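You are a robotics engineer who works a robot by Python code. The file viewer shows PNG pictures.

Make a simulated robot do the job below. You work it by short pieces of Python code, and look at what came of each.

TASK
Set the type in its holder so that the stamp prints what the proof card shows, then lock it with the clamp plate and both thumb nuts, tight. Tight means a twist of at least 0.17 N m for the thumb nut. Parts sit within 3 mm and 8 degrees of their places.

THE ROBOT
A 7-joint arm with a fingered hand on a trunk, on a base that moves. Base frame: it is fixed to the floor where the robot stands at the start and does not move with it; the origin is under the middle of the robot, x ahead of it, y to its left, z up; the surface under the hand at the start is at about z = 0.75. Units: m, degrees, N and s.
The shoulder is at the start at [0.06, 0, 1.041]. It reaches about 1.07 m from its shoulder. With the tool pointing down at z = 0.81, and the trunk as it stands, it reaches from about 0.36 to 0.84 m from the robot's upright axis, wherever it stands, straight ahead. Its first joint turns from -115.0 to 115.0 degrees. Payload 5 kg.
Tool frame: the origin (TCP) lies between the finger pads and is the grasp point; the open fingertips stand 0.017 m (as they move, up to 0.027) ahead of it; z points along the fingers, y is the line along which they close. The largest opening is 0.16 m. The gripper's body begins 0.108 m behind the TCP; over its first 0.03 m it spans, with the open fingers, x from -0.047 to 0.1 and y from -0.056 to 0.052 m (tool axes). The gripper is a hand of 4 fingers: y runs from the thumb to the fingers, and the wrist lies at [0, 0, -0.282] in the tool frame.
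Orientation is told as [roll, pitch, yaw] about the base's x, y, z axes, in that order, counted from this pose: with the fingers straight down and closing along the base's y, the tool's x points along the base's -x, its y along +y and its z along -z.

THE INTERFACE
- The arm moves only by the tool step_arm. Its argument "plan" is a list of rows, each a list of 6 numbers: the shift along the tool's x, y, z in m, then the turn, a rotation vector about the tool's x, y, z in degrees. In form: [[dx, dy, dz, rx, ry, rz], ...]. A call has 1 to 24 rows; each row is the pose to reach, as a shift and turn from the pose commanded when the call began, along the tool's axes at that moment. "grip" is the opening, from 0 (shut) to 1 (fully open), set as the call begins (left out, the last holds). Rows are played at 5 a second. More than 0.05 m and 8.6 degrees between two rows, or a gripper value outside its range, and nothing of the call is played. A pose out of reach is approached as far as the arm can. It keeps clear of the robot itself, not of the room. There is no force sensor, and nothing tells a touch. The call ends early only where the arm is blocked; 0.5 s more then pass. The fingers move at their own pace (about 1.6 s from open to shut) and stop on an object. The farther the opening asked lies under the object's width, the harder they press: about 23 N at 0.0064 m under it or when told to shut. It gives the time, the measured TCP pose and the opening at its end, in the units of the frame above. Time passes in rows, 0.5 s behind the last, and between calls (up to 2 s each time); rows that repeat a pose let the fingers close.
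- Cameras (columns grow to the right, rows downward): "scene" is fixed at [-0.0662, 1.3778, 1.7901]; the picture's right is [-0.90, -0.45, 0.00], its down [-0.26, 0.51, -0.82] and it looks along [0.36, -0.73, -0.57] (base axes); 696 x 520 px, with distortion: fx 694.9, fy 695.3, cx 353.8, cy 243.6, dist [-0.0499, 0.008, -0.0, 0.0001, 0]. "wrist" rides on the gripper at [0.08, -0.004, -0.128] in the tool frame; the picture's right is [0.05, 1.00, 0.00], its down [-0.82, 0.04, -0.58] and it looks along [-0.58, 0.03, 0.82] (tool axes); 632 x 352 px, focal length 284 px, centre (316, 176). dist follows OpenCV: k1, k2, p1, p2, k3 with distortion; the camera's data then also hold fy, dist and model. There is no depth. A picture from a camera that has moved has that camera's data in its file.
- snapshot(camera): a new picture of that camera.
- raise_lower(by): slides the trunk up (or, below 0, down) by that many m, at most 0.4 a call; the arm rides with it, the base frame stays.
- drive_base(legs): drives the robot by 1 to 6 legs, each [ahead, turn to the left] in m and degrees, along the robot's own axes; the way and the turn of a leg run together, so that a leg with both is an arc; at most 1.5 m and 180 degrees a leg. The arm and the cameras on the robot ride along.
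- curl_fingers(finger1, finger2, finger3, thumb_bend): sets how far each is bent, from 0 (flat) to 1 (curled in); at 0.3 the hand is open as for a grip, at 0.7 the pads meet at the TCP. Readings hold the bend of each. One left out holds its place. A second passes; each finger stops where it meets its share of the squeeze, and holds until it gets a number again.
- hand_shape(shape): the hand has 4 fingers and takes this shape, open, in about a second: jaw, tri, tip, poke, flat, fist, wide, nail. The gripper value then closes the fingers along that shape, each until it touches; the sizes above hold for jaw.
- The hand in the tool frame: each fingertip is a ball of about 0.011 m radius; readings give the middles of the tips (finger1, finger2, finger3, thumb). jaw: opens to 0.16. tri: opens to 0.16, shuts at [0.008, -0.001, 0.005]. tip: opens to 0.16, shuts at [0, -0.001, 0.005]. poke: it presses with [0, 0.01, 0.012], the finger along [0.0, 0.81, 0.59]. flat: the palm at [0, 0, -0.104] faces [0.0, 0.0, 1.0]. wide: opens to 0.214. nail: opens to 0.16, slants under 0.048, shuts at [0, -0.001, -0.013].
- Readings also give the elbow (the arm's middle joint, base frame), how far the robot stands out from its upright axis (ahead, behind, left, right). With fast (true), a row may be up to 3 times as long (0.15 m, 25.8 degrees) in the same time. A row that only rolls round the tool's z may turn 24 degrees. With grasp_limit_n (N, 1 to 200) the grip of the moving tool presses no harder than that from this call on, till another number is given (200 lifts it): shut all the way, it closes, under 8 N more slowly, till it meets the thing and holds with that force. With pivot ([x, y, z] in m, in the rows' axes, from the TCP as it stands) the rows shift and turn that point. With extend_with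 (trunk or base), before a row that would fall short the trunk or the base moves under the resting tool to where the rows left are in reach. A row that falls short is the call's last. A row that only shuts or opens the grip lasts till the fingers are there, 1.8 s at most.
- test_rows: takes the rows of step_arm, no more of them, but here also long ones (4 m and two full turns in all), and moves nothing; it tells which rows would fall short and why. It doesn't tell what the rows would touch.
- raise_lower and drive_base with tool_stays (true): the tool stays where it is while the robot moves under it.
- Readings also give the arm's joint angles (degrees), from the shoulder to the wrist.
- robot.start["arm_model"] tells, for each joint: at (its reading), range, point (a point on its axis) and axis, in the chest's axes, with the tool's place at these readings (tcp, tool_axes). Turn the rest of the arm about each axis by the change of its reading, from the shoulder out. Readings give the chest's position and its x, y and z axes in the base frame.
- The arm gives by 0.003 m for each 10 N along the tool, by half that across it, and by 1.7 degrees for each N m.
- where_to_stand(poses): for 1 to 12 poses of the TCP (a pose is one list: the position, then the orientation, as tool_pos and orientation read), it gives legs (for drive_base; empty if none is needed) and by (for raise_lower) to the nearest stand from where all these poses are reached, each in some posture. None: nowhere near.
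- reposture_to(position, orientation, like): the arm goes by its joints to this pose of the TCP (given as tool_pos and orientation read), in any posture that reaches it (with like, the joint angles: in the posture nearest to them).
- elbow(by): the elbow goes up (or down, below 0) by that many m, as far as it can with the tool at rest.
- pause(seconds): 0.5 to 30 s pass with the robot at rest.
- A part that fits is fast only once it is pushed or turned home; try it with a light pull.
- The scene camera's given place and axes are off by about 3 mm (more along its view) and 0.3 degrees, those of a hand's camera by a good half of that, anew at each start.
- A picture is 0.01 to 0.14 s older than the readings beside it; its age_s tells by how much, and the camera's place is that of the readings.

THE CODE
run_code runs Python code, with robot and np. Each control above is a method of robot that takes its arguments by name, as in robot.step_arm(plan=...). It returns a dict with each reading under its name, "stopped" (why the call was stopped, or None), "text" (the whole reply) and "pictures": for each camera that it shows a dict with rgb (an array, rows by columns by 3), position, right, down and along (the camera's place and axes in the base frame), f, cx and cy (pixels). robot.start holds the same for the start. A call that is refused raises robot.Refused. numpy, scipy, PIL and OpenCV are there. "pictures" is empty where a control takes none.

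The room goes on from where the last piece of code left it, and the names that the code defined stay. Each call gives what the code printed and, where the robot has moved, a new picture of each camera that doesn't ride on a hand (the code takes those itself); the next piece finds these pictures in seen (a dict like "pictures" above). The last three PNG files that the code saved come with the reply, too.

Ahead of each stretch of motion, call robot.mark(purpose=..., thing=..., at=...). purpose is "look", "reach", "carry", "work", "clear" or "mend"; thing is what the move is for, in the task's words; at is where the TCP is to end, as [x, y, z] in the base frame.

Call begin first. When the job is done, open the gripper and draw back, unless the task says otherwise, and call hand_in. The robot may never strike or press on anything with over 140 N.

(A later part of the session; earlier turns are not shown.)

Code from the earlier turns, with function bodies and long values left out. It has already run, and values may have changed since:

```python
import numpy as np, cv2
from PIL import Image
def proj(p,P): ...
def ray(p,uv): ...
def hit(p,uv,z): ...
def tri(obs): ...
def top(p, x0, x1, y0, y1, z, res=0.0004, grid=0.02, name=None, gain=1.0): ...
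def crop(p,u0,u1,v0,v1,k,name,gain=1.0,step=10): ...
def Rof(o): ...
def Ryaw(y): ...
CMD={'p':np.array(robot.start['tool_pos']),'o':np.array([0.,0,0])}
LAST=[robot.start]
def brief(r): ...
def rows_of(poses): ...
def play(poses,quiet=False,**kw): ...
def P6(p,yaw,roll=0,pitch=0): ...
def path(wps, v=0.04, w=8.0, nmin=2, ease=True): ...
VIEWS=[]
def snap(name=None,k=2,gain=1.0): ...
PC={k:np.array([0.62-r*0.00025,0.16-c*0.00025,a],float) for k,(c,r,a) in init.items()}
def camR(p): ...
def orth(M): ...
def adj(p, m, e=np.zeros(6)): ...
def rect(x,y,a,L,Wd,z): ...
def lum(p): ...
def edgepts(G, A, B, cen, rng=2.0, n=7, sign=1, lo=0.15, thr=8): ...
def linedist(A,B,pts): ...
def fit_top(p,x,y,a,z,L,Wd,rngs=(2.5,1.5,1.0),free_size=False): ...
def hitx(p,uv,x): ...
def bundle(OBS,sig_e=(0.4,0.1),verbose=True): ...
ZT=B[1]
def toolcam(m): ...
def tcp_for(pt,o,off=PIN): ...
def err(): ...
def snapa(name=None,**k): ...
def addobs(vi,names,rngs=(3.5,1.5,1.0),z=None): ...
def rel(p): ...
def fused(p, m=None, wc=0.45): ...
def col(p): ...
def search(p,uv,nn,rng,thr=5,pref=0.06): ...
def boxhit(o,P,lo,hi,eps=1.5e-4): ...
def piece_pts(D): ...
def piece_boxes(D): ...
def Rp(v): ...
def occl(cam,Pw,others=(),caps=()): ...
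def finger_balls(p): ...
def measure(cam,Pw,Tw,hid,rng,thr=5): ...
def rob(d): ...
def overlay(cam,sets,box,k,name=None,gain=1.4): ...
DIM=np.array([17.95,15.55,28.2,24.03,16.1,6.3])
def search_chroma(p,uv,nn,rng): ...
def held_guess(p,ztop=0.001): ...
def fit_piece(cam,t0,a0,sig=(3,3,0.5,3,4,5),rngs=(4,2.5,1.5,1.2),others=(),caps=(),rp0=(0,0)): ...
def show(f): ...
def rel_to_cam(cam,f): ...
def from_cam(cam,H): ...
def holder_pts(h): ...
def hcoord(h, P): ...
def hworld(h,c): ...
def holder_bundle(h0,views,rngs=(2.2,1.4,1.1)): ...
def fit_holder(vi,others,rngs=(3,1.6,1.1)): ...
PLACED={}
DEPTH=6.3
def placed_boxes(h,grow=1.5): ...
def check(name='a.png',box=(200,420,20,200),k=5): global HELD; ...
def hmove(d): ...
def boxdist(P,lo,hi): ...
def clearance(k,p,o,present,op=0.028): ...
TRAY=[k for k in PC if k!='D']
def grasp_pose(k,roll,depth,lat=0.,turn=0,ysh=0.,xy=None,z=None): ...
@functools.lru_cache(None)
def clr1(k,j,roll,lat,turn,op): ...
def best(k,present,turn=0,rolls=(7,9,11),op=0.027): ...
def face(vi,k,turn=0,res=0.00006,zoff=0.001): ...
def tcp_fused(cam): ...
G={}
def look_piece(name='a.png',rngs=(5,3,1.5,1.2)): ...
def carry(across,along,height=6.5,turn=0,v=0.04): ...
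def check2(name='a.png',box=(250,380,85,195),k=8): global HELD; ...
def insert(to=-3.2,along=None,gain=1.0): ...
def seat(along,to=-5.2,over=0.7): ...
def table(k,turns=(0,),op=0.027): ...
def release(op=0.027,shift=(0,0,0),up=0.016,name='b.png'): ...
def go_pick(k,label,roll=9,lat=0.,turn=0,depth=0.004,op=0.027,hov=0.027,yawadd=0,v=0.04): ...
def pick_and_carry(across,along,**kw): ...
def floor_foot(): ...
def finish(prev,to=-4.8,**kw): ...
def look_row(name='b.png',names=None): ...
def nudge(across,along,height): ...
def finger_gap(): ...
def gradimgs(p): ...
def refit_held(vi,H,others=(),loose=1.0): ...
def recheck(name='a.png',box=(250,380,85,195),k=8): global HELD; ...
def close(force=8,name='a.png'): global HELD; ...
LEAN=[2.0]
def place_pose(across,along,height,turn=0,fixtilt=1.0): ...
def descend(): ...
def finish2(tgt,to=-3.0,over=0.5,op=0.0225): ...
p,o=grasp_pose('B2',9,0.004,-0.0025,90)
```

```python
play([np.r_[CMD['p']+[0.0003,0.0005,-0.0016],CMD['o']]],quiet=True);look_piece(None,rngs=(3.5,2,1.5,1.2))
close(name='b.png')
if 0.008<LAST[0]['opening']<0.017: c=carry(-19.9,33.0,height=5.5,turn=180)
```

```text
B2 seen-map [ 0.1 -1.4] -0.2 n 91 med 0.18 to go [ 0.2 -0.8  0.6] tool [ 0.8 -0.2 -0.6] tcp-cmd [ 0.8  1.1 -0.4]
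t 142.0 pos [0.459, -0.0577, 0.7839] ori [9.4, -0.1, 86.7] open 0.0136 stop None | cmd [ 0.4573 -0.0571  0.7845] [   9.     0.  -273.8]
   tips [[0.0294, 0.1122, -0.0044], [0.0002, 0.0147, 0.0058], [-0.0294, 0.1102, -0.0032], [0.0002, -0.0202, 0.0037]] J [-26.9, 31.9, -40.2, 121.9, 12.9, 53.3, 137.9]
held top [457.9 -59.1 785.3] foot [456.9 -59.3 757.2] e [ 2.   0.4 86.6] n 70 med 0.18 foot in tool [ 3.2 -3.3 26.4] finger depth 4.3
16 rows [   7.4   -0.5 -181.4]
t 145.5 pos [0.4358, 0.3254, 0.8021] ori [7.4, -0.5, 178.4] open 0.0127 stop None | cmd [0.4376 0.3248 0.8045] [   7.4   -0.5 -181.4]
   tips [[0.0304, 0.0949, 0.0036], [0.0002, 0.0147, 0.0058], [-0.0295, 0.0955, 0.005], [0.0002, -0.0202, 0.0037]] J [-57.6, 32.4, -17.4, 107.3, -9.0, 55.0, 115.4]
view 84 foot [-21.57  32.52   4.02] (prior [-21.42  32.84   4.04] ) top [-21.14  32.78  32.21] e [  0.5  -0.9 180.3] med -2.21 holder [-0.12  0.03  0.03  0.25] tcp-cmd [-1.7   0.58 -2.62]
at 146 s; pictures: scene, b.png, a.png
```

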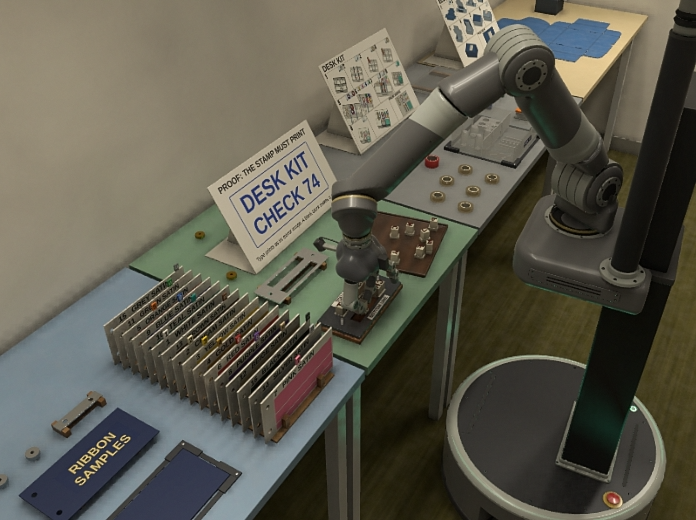

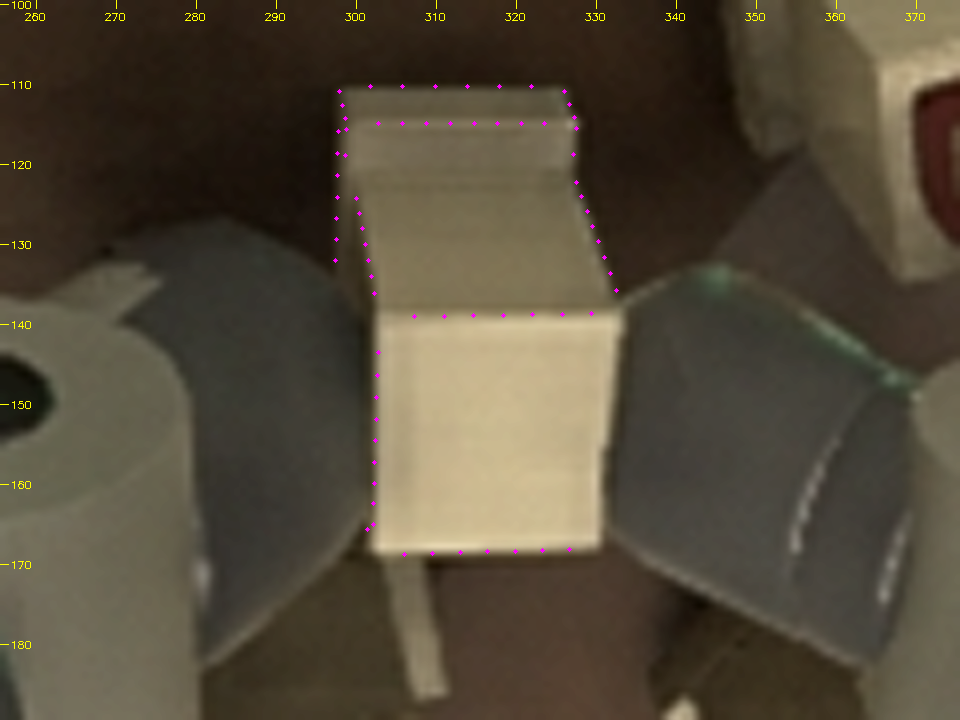

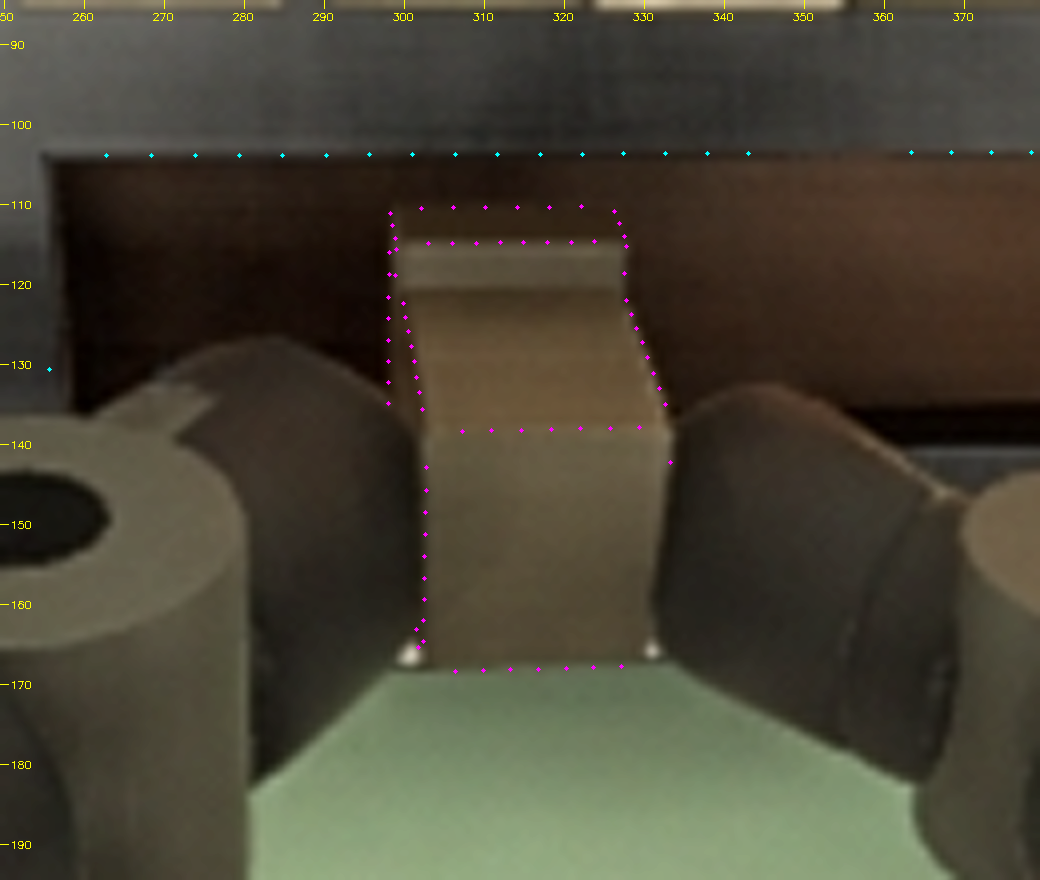

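```python
c=nudge(-20.4,33.0,2.0)
```

```text
view 85 foot [-19.52  33.33   3.35] (prior [-19.4   33.41   3.44] ) top [-18.73  33.57  31.53] e [  0.5  -1.6 180.7] med -2.40 holder [-0.81 -0.35 -0.03  0.47] tcp-cmd [ 0.08  0.48 -1.22]
at 146 s; pictures: scene, a.png
```

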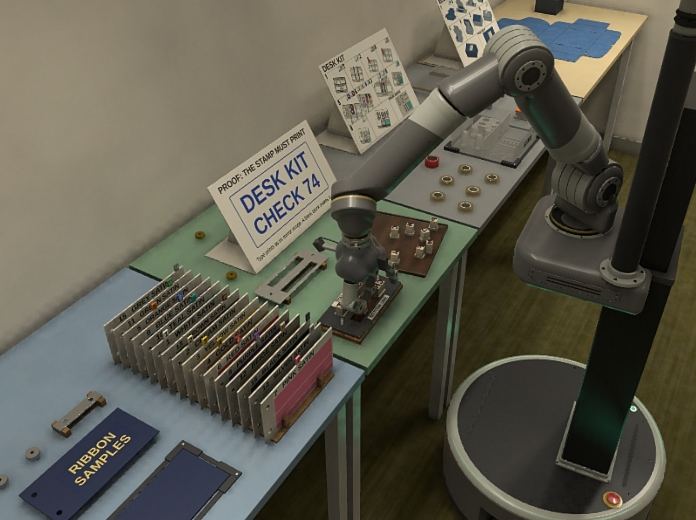

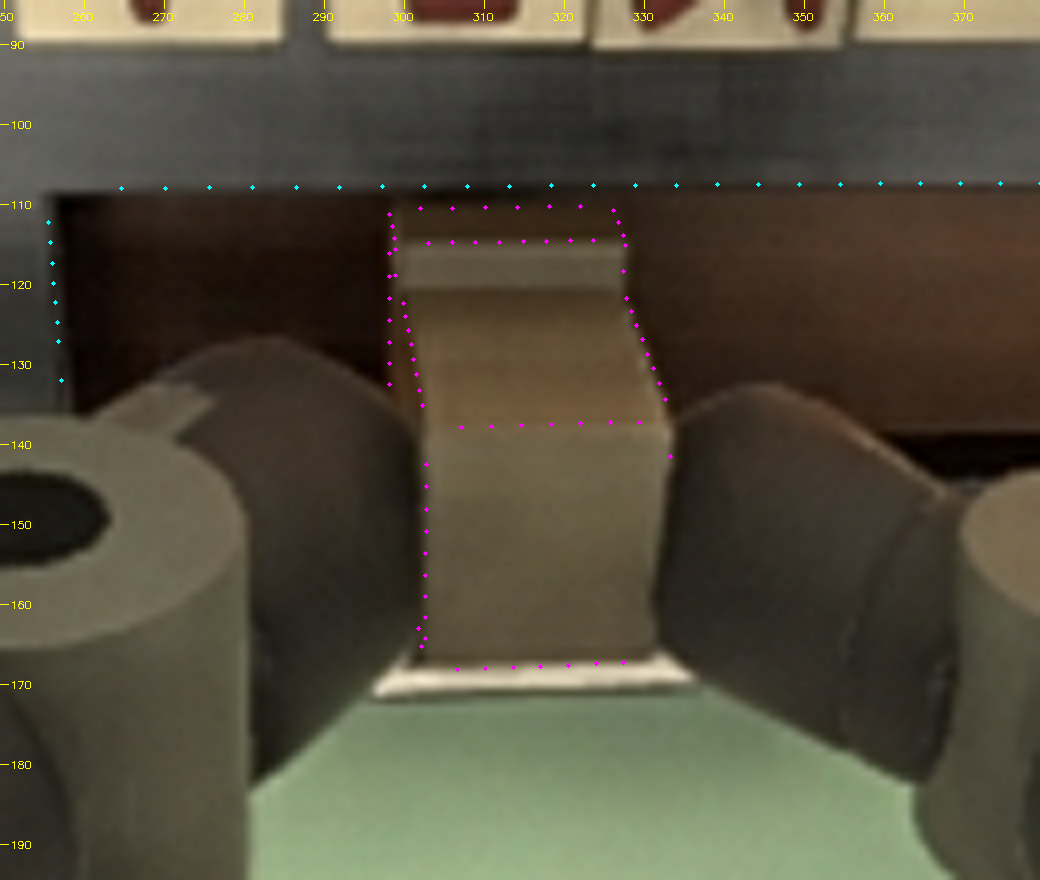

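```python
ok=insert(to=-2.4)
```

```text
view 86 foot [-20.42  33.47  -2.42] (prior [-20.25  33.44  -2.35] ) top [-19.58  33.75  25.77] e [  0.6  -1.7 180.6] med -2.22 holder [-0.29 -0.17  0.09  0.49] tcp-cmd [-0.5   0.84  0.  ]
inside
at 147 s; pictures: scene, a.png
```

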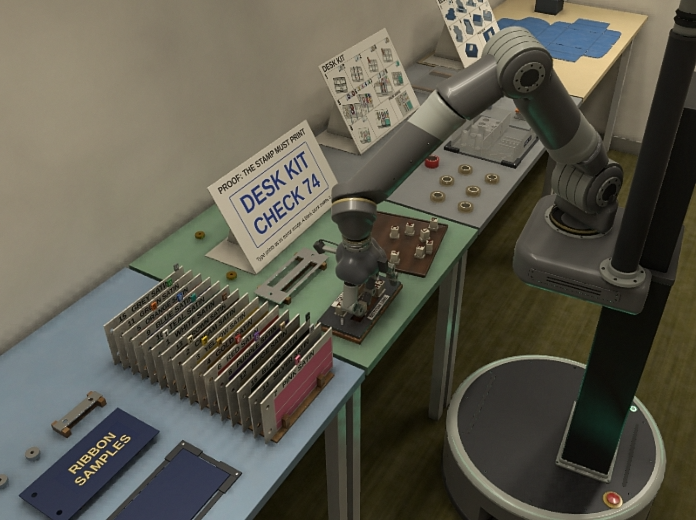

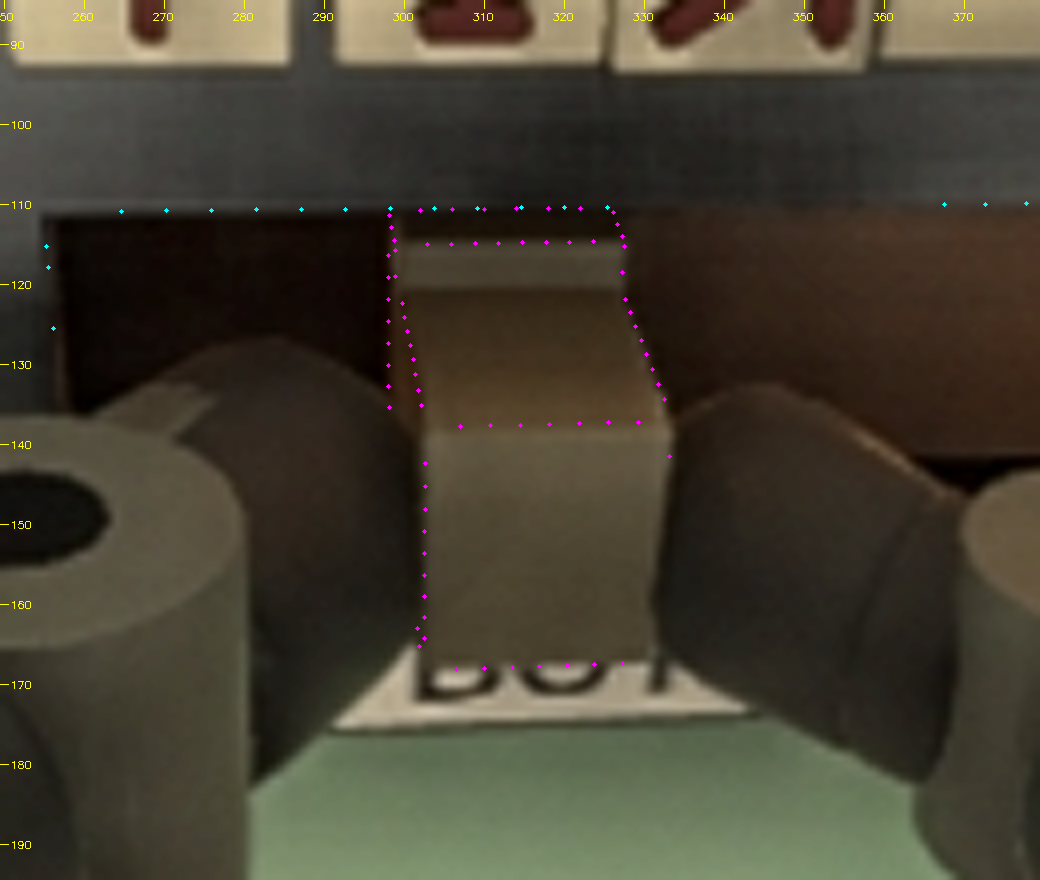

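```python
PLACED['B2']=(-20.1,33.5)
release(op=0.0245)
table('E2',op=0.0245)
LEAN[0]=2.0
go_pick('E2','type E',roll=6.5,lat=-0.003,depth=0.0028,op=0.0245)
```

```text
placed B2 [-20.25  33.02  -6.3 ] [ 0.2 -0.1 -0.5] n 73 med 0.11
E2 0 5 ['1.0 F', '-0.2 F', '-1.4 F', '-2.7 F', '-3.9 F']
E2 0 7 ['0.9 F', '-0.2 F', '-1.5 F', '-2.7 F', '-3.9 F']
E2 0 9 ['0.9 F', '-0.3 F', '-1.5 F', '-2.7 F', '-3.9 F']
E2 0 11 ['0.2 F', '-0.6 F', '-1.5 F', '-2.7 F', '-3.9 F']
10 rows
t 151.8 pos [0.3928, 0.0236, 0.814] ori [6.5, 0.3, -163.7] open 0.023 stop None | cmd [0.3944 0.0246 0.8132] [   6.5    0.  -163.3]
   tips [[0.0306, 0.1225, -0.0134], [-0.0002, 0.0217, 0.006], [-0.0294, 0.124, -0.0145], [0.0002, -0.0246, 0.003]] J [-35.1, 10.1, -26.7, 141.5, -12.3, 33.0, 77.4]
E2 seen-map [ 0.3 -0.7] 0.0 n 90 med 0.21 to go [  2.5  -0.7 -28. ] tool [ 2.1 -1.8 28. ] tcp-cmd [-2.1  0.   1. ]
at 152 s; pictures: scene, b.png, a.png
```

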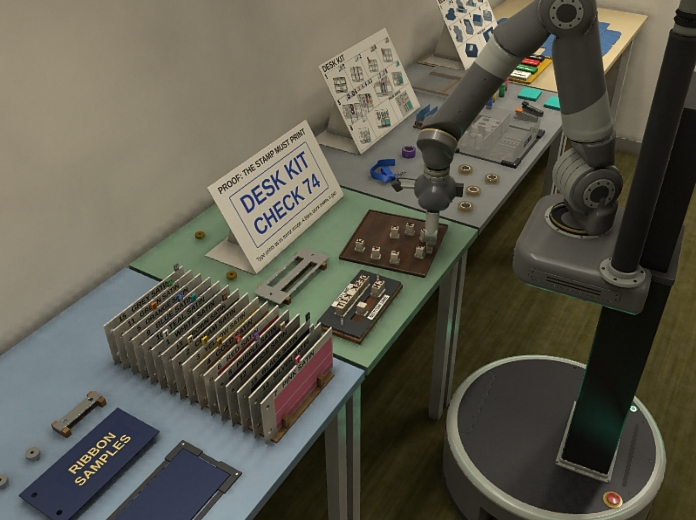

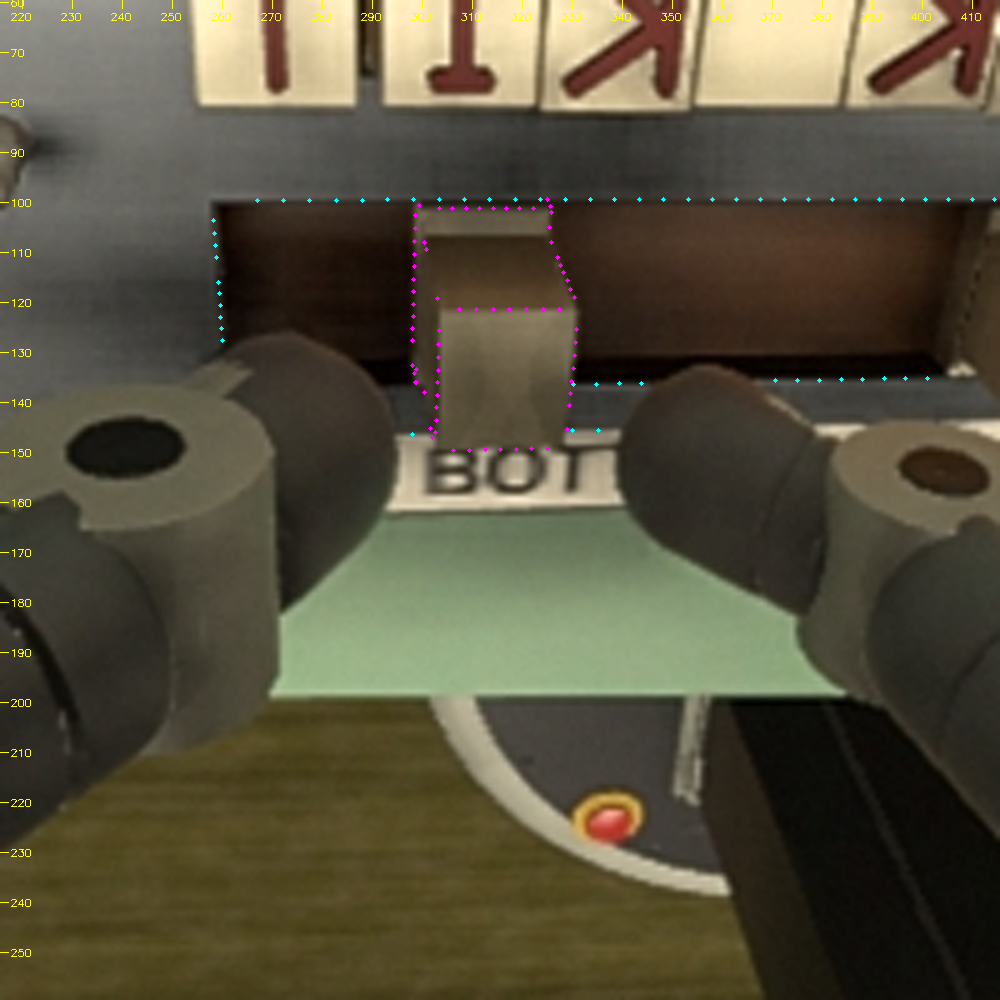

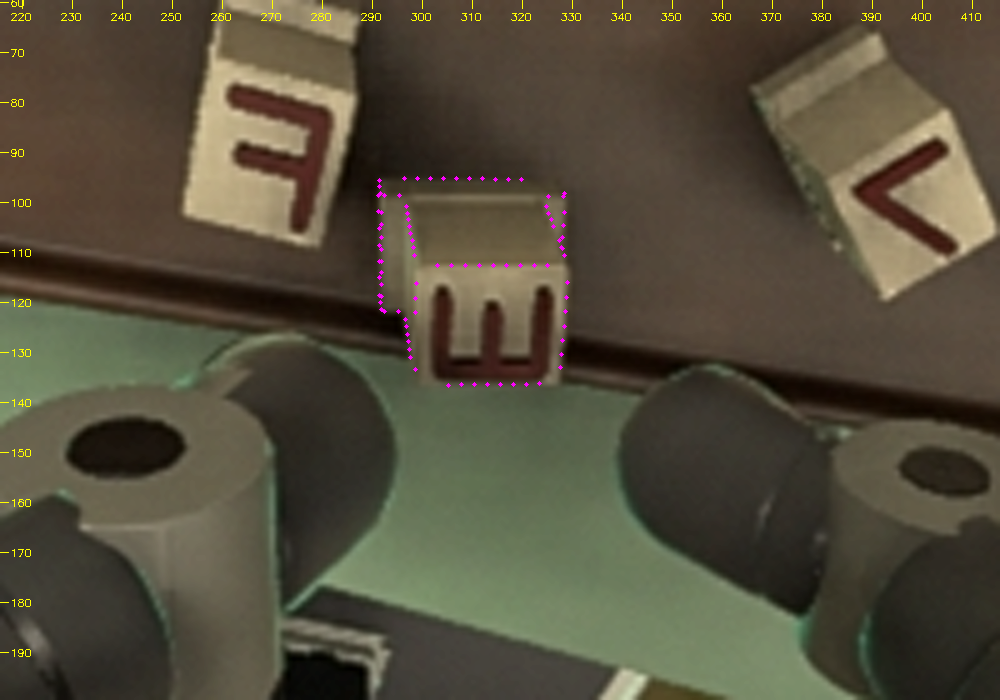

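```python
c=pick_and_carry(-19.9,PLACED['H'][1]+16+3.5,height=7.0)
if c is not None: print(finger_gap(),floor_foot())
```

```text
E2 seen-map [ 0.6 -1. ] 0.5 n 82 med 0.22 to go [-0.9 -0.1 -1.9] tool [-0.9 -0.4  1.9] tcp-cmd [0.4 0.2 0.5]
E2 seen-map [ 0.6 -1. ] 0.5 n 82 med 0.24 to go [-0.9 -0.1 -1.9] tool [-0.9 -0.4  1.9] tcp-cmd [0.4 0.2 0.5]
off target
at 153 s; pictures: scene, a.png
```

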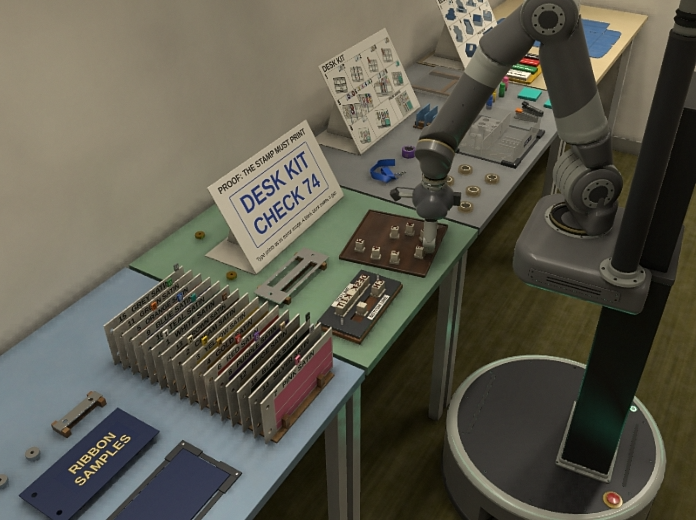

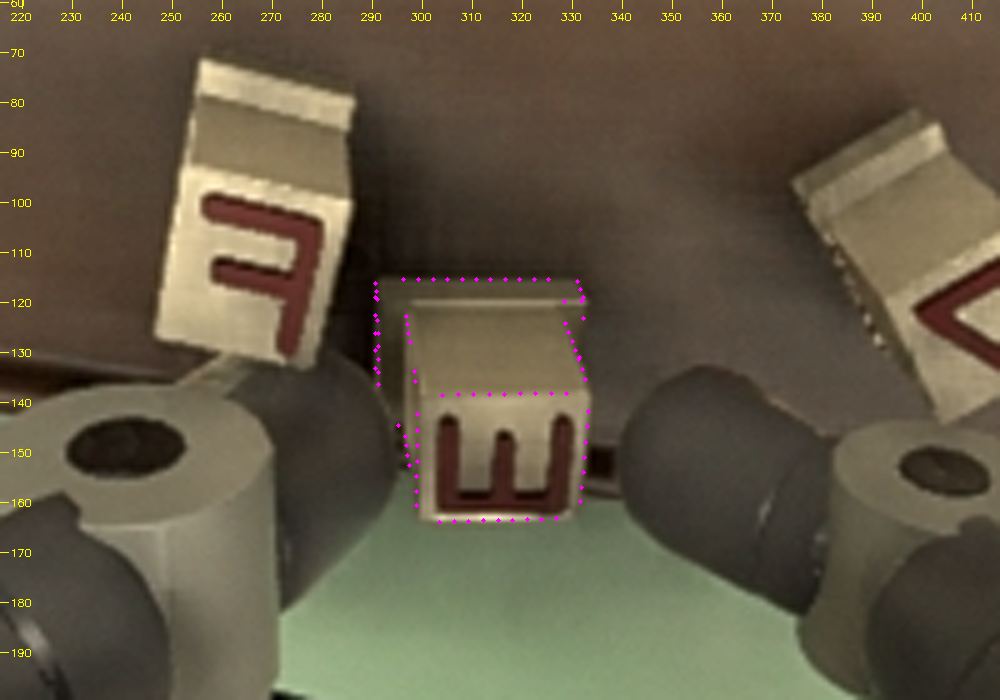

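```python
G['roll']=4.5
o=CMD['o']+[-2,0,0]
play([np.r_[CMD['p']+[-0.0004,0,-0.0009],o]],quiet=True);look_piece(None,rngs=(3.5,2,1.5,1.2))
if G['d'][2]>-0.0015:
    close(name='b.png')
    if 0.010<LAST[0]['opening']<0.019: c=carry(-19.9,PLACED['H'][1]+16+3.5,height=7.0);print(finger_gap(),floor_foot())
```

```text
E2 seen-map [-0.1 -0.3] 0.8 n 79 med 0.18 to go [0.3 0.2 1.1] tool [ 0.4 -0.  -1.1] tcp-cmd [-1.1  0.4 -1. ]
t 154.9 pos [0.3937, 0.0243, 0.7853] ori [4.5, 0.1, -163.2] open 0.0141 stop None | cmd [0.3951 0.0234 0.7867] [   4.5    0.  -163.3]
   tips [[0.0306, 0.1067, -0.0016], [0.0006, 0.0174, 0.0055], [-0.0298, 0.1106, -0.0044], [0.0006, -0.0197, 0.0043]] J [-29.3, 14.7, -22.6, 141.5, -4.1, 27.8, 70.9]
held top [397.2  25.1 785.3] foot [397.1  24.9 757.1] e [ -0.3  -0.3 -72.6] n 65 med 0.10 foot in tool [ 3.2 -1.9 28.5] finger depth 3.9
13 rows [  6.2   0.4 -92. ]
t 157.8 pos [0.4367, 0.2668, 0.8051] ori [6.1, 0.1, -92.0] open 0.0136 stop None | cmd [0.438  0.267  0.8078] [  6.2   0.4 -92. ]
   tips [[0.0304, 0.1002, 0.003], [0.0006, 0.0174, 0.0055], [-0.0298, 0.1008, 0.0028], [0.0006, -0.0197, 0.0043]] J [-40.8, 21.9, -3.6, 123.2, -13.9, 35.1, 34.7]
view 93 foot [-21.37 -21.37   5.37] (prior [-21.2  -21.42   5.37] ) top [-22.08 -21.45  33.56] e [ 0.2 -1.4  0. ] med -1.78 holder [-0.76 -0.25 -0.09 -0.15] tcp-cmd [-0.48  0.06 -2.56]
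(np.float64(7.19), array([ -5.1, -24.8,  29.9])) -6.67801034460922
at 158 s; pictures: scene, b.png, a.png
```

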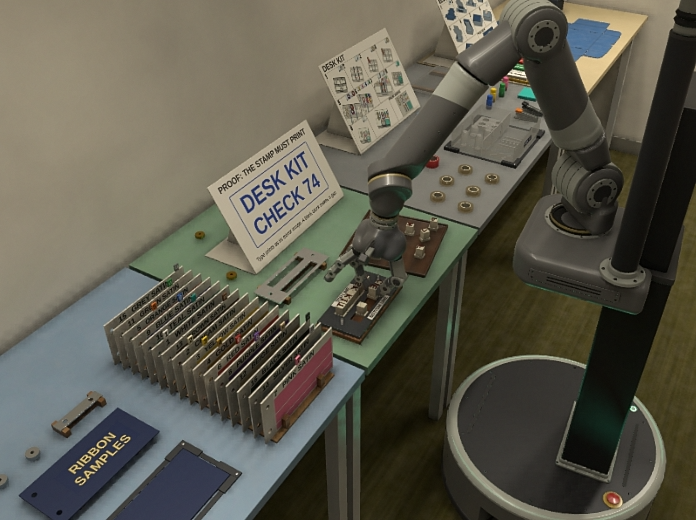

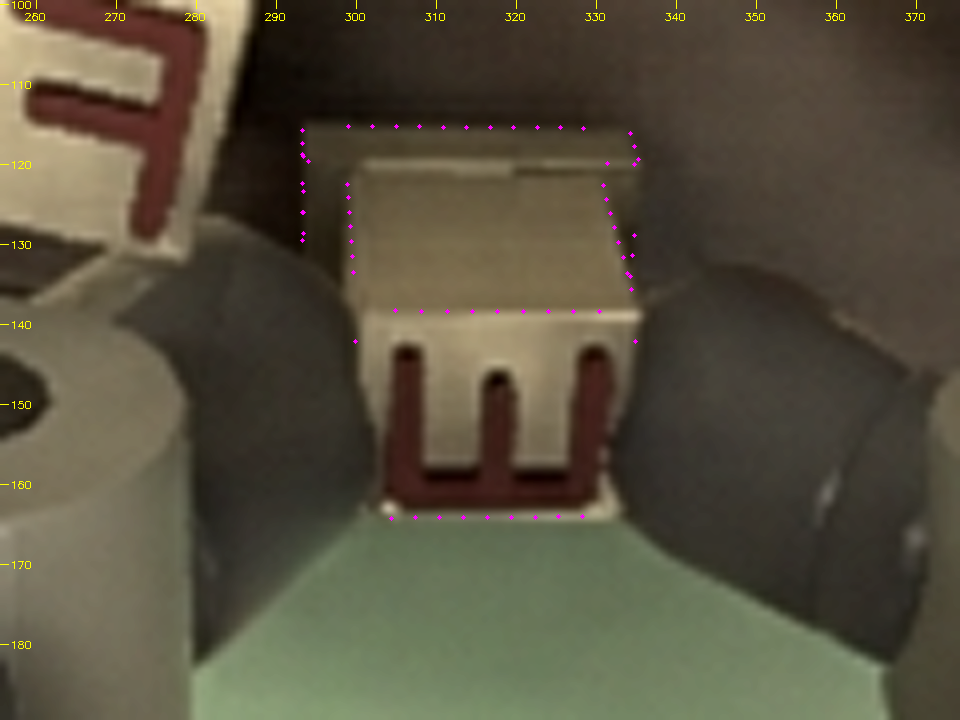

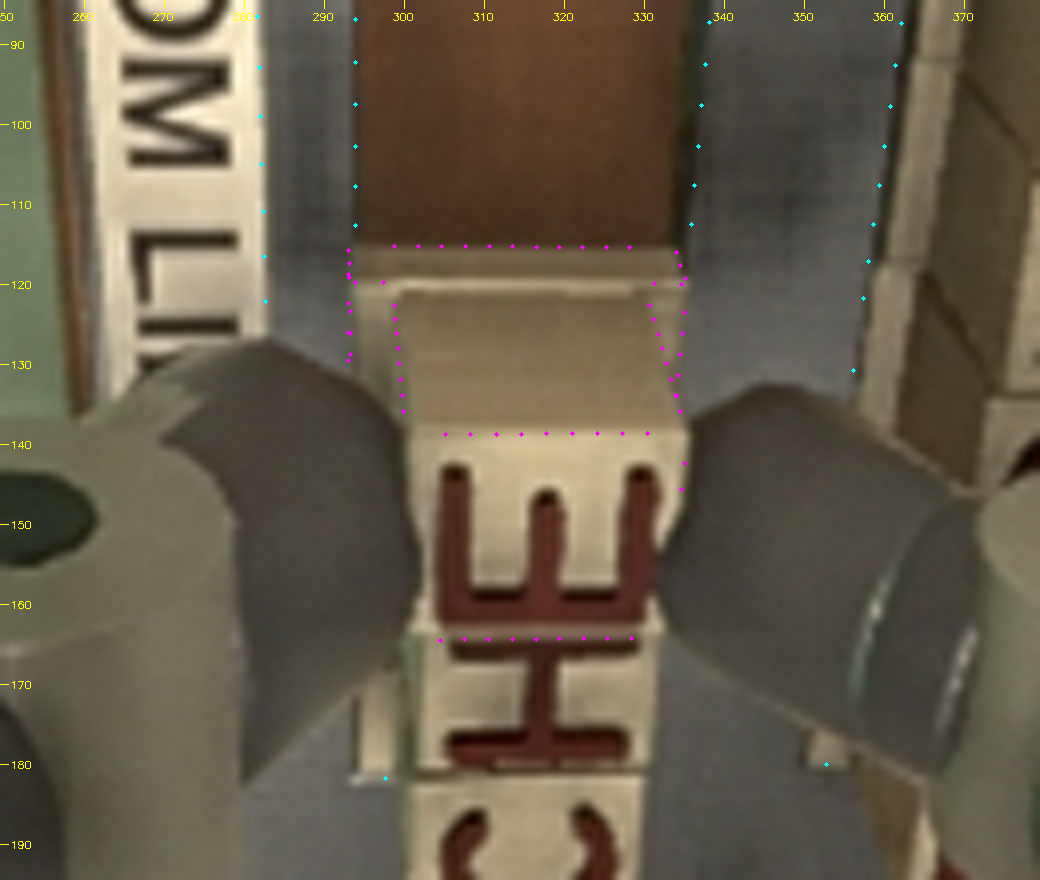

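```python
def centre(height=3.2,tol=0.8):
    c=G['c']
    if abs(c[0]-G['across'])>tol:
        c=nudge(c[0]+0.7*(G['across']-c[0]),c[1],min(c[2],height))
    return abs(c[0]-G['across'])<1.2
if centre(): finish2(PLACED['H'][1]+16,to=-3.0,over=0.2)
```

```text
view 94 foot [-18.58 -21.38   4.63] (prior [-18.57 -21.31   4.68] ) top [-19.03 -21.43  32.83] e [ 0.1 -0.9  0.2] med -1.92 holder [-0.38  0.46  0.    0.26] tcp-cmd [ 0.28  0.21 -1.  ]
at 159 s; pictures: scene, a.png
```

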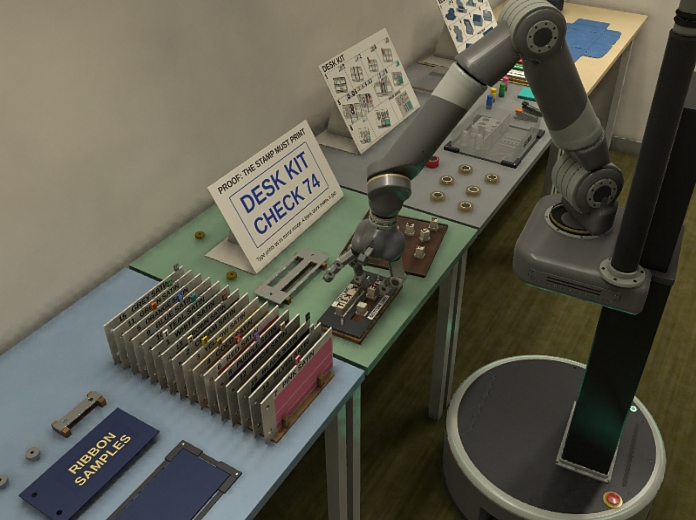

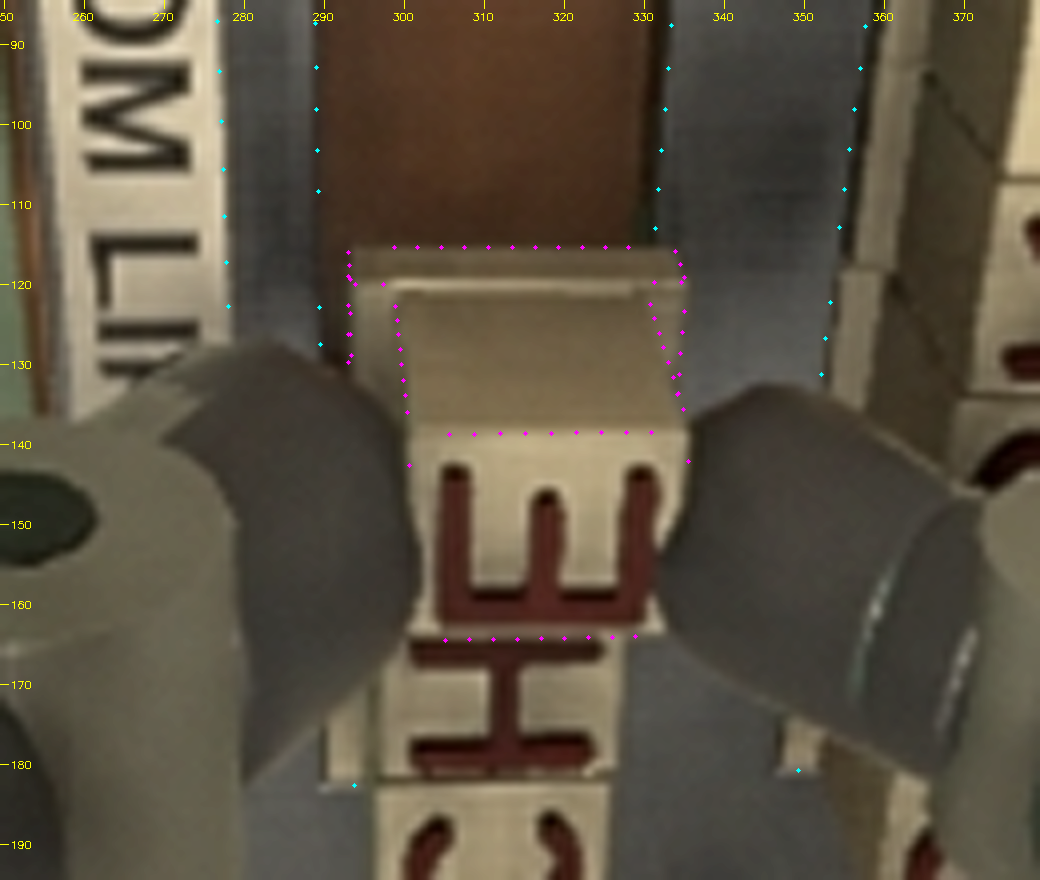

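```python
c=G['c'];p0=CMD['p'].copy();o=CMD['o']
c=nudge(-19.95,c[1],2.2)
if abs(c[0]+19.9)<0.8: finish2(PLACED['H'][1]+16,to=-3.0,over=0.2)
```

```text
view 95 foot [-19.8  -22.47   1.71] (prior [-20.07 -22.42   1.68] ) top [-20.62 -22.58  29.9 ] e [ 0.2 -1.7  0.4] med -2.07 holder [ 0.7   0.38 -0.17 -0.12] tcp-cmd [ 0.55 -1.11 -1.49]
view 96 foot [-20.31 -22.3   -2.67] (prior [-20.41 -22.05  -2.28] ) top [-21.1  -21.76  25.52] e [-1.1 -1.6 -0.2] med -1.95 holder [-0.09  0.08  0.02  0.26] tcp-cmd [ 0.14  0.57 -1.16]
inside
gap (np.float64(1.72), array([ -4.4, -25.4,  22.3]))
view 97 foot [-19.6  -25.55  -1.65] (prior [-19.56 -23.4   -2.  ] ) top [-20.27 -23.59  26.47] e [-4.  -1.4 -0.4] med -2.11 holder [-0.93 -0.29 -0.06  0.31] tcp-cmd [0.74 2.31 0.52]
gap (np.float64(1.54), array([ -3.7, -26.5,  23. ]))
CHECK
at 161 s; pictures: scene, a.png
```

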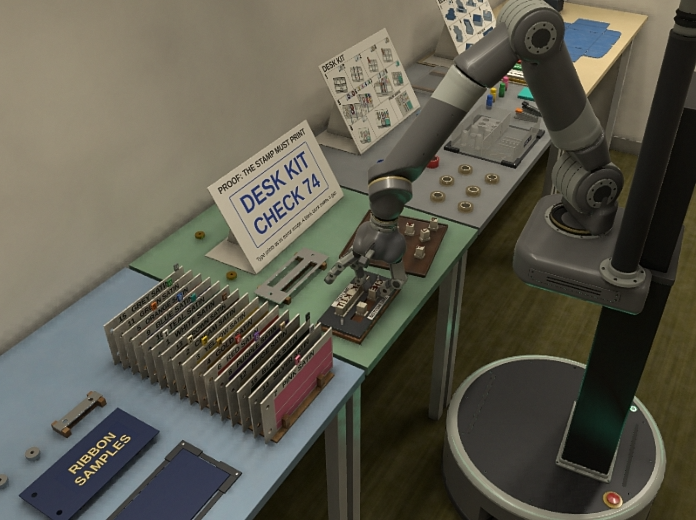

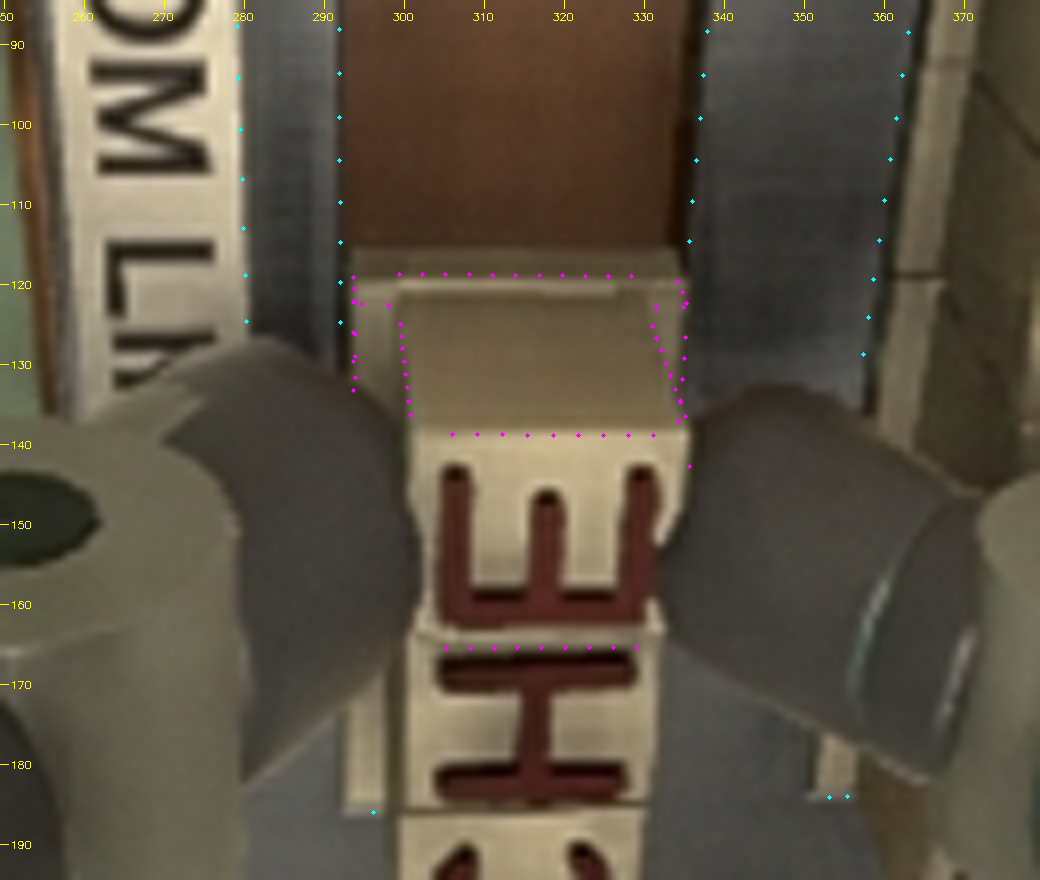

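```python
PLACED['E2']=(-19.8,-23.4)
release(op=0.0225,shift=(-0.7,0.3,0))
table('C2',op=0.025)
```

```text
placed E2 [-20.01 -25.01  -6.37] [-0.2 -0.1  1. ] n 85 med 0.25
C2 0 5 ['-1.2 M', '-0.8 M', '0.5 M', '1.0 M', '1.6 M']
C2 0 7 ['-1.0 M', '-1.0 M', '-0.8 M', '-0.1 M', '0.8 M']
C2 0 9 ['-2.8 M', '-2.6 M', '-1.4 M', '-0.7 M', '0.5 M']
C2 0 11 ['-3.9 M', '-2.6 M', '-1.4 M', '-0.7 M', '0.5 M']
at 163 s; pictures: scene, b.png
```

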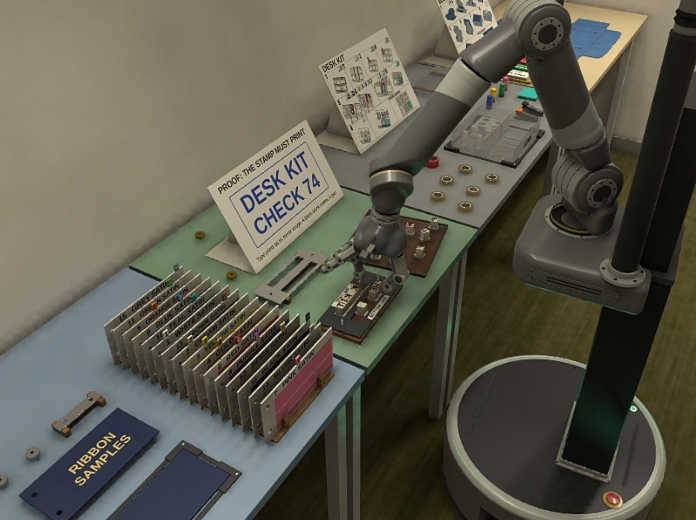

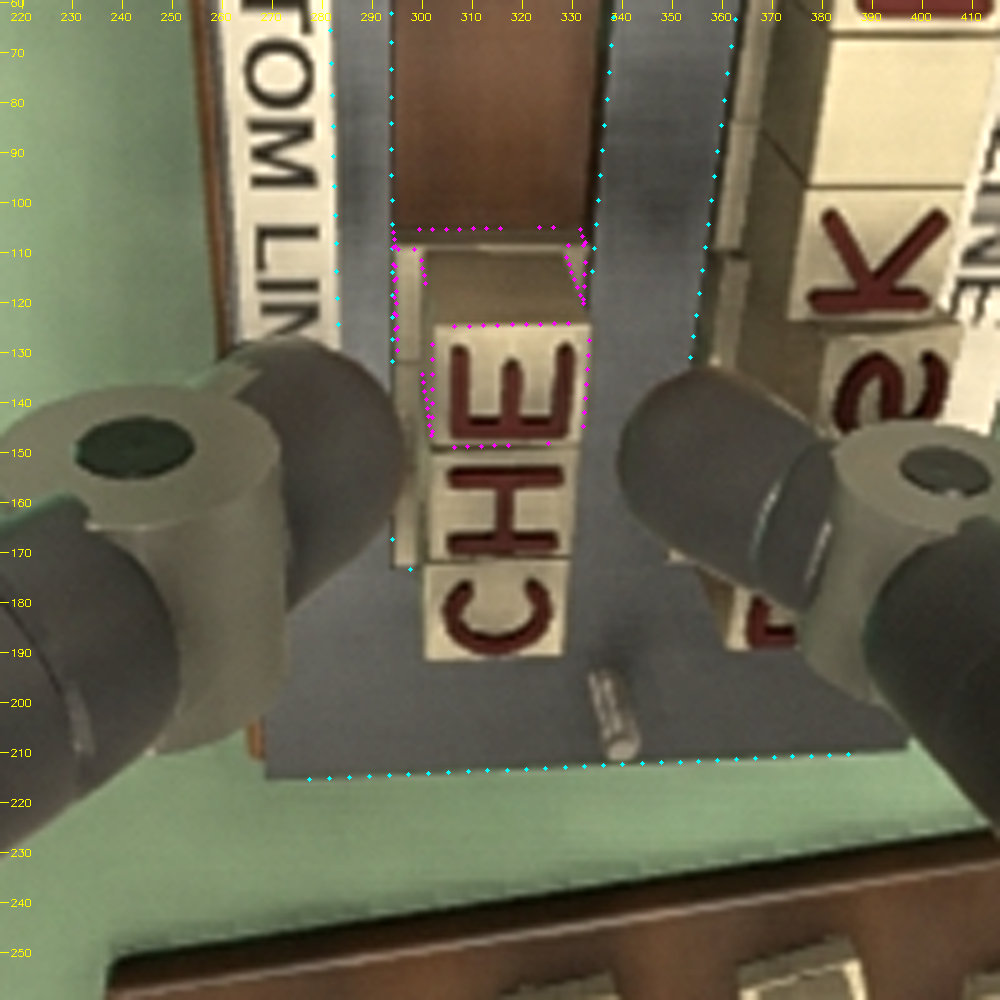

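```python
W=snap();vi=len(VIEWS)-1
a=crop(VIEWS[vi],340,430,50,150,7,None,gain=1.4);b=crop(VIEWS[vi-1],340,430,50,150,7,None,gain=1.4)
Image.fromarray(np.hstack([b,a])).save('a.png')
col(VIEWS[vi]);cam=fused(VIEWS[vi]);h=G['hrow']
for tilt in (0,4,8,12):
    f=fit_piece(cam,hworld(h,[20+tilt*0.45,-25.1,21.9+tilt*0.15]),h[2],sig=(1,1,0.5,0.5,3,1.5),rngs=(2,1.4,1.1),rp0=(0,tilt),caps=finger_balls(VIEWS[vi]),others=[(hworld(h,[x,y,DIM[2]-DEPTH]),Rp([0,0,h[2]]),piece_boxes(DIM)) for j,(x,y) in PLACED.items() if j!='S'])
    print(tilt,np.round(hcoord(h,f['t']),1),np.round(hcoord(h,f['foot']),1),np.round(f['e'],1),f['n'],round(f['med'],2))
```

```text
0 [ 20.5 -24.9  21.9] [ 21.  -25.   -6.3] [-0.2 -1.1 -0.2] 25 0.12
4 [ 22.8 -24.6  22.5] [ 20.7 -24.6  -5.6] [-0.1  4.2 -1.5] 28 0.21
8 [ 24.5 -25.6  23.2] [ 19.5 -25.5  -4.5] [ 0.  10.2 -2. ] 38 0.23
12 [ 24.5 -25.4  23.6] [ 19.3 -25.4  -4.2] [ 0.  10.7 -1.9] 39 0.24
at 163 s; pictures: a.png
```

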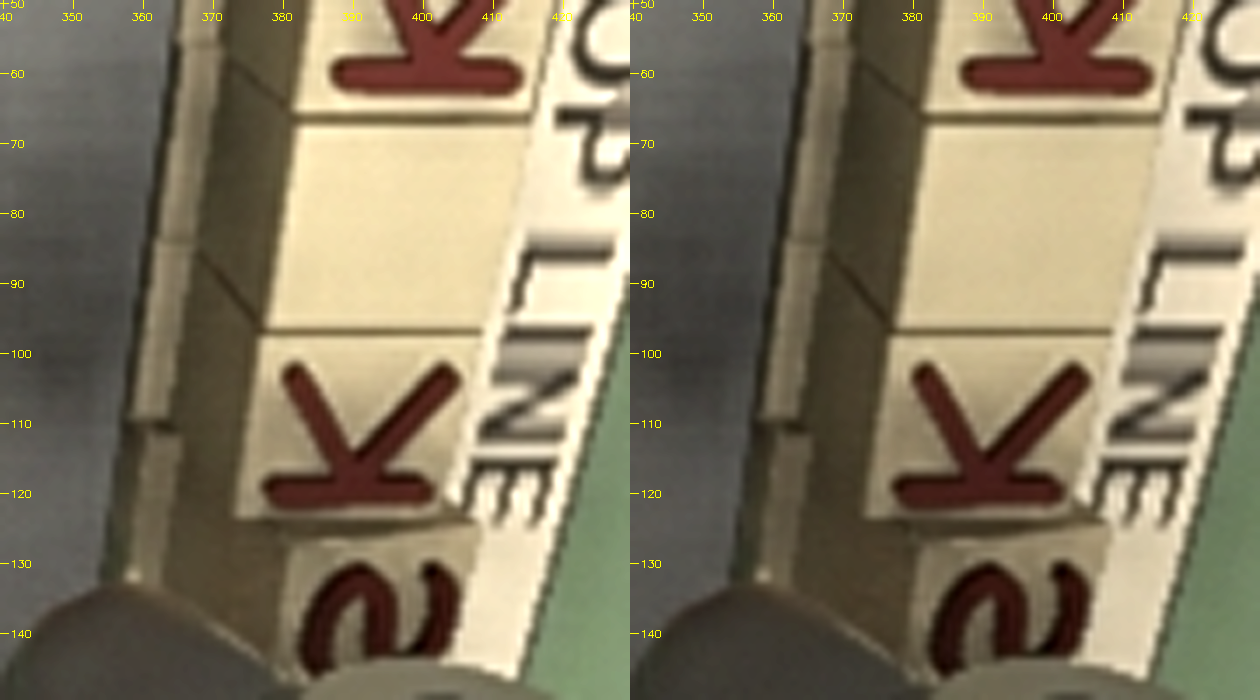

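```python
LEAN[0]=4.0
def refit_guard(vi,H,others=(),loose=1.0,_f=refit_held):
    f,t,e=_f(vi,H,others,loose)
    if abs(f['e'][0]-e[0])>2.5 and abs(abs(e[2])-180)>30: f,t,e=_f(vi,H,others,0.45)
    return f,t,e
refit_held=refit_guard
def finish2(tgt,to=-2.6,over=0.3,op=0.0203):
    to=max(to,floor_foot())
    if insert(to=to+0.2):
        print('gap',finger_gap())
        c=seat(tgt,to=to-0.5,over=over);g=finger_gap();print('gap',g)
        if abs(c[1]-tgt)<1.6 and c[2]<-1.6 and abs(c[0]-G['across'])<1.0:
            release(op=op,shift=(-np.clip(3.2-g[0],0,1.0),0,0.2));return True
    print('CHECK');return False
def insert(to=-3.2,along=None,gain=1.0):
    c=G['c'];p0=CMD['p'].copy();o=CMD['o'];dx=(G['across']-c[0])*gain;dz=to-c[2];dy=0 if along is None else along-c[1]
    n1=min(2.0,max(0.3,c[2]-3.0))
    pl=[np.r_[p0+hmove(d),o] for d in ([dx,dy,-n1],[dx,dy,-n1+(dz+n1)*0.5],[dx,dy,dz-0.4])]
    play(pl,quiet=True);c=check2()
    f=G['fh'];ok=c[2]<-1.3 and abs(c[0]-G['across'])<1.1 and abs(f['e'][1]+LEAN[0])<3.5 and abs(f['e'][0])<4
    print('inside' if ok else 'NOT SURE');return ok
print(clearance('C2',*grasp_pose('C2',7.5,0.0028,0.0025),TRAY,0.025))
go_pick('C2','type C',roll=7.5,lat=0.0025,depth=0.0028,op=0.025)
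```

```text
(np.float64(0.0011), 'M')
9 rows
t 165.4 pos [0.5005, 0.0066, 0.8151] ori [7.4, 0.2, -74.3] open 0.0241 stop None | cmd [0.5    0.0072 0.8129] [  7.5   0.  -74.1]
   tips [[0.0304, 0.1231, -0.0129], [-0.0001, 0.0227, 0.0077], [-0.0296, 0.1243, -0.0153], [-0.0001, -0.0255, 0.0051]] J [-2.0, 17.4, -2.9, 128.8, -0.8, 31.1, -30.5]
C2 seen-map [ 0.8 -0.7] 0.2 n 94 med 0.18 to go [  0.9  -0.3 -29.4] tool [-0.6 -3.  29.3] tcp-cmd [-0.1 -0.5  2.4]
at 165 s; pictures: scene, a.png
```

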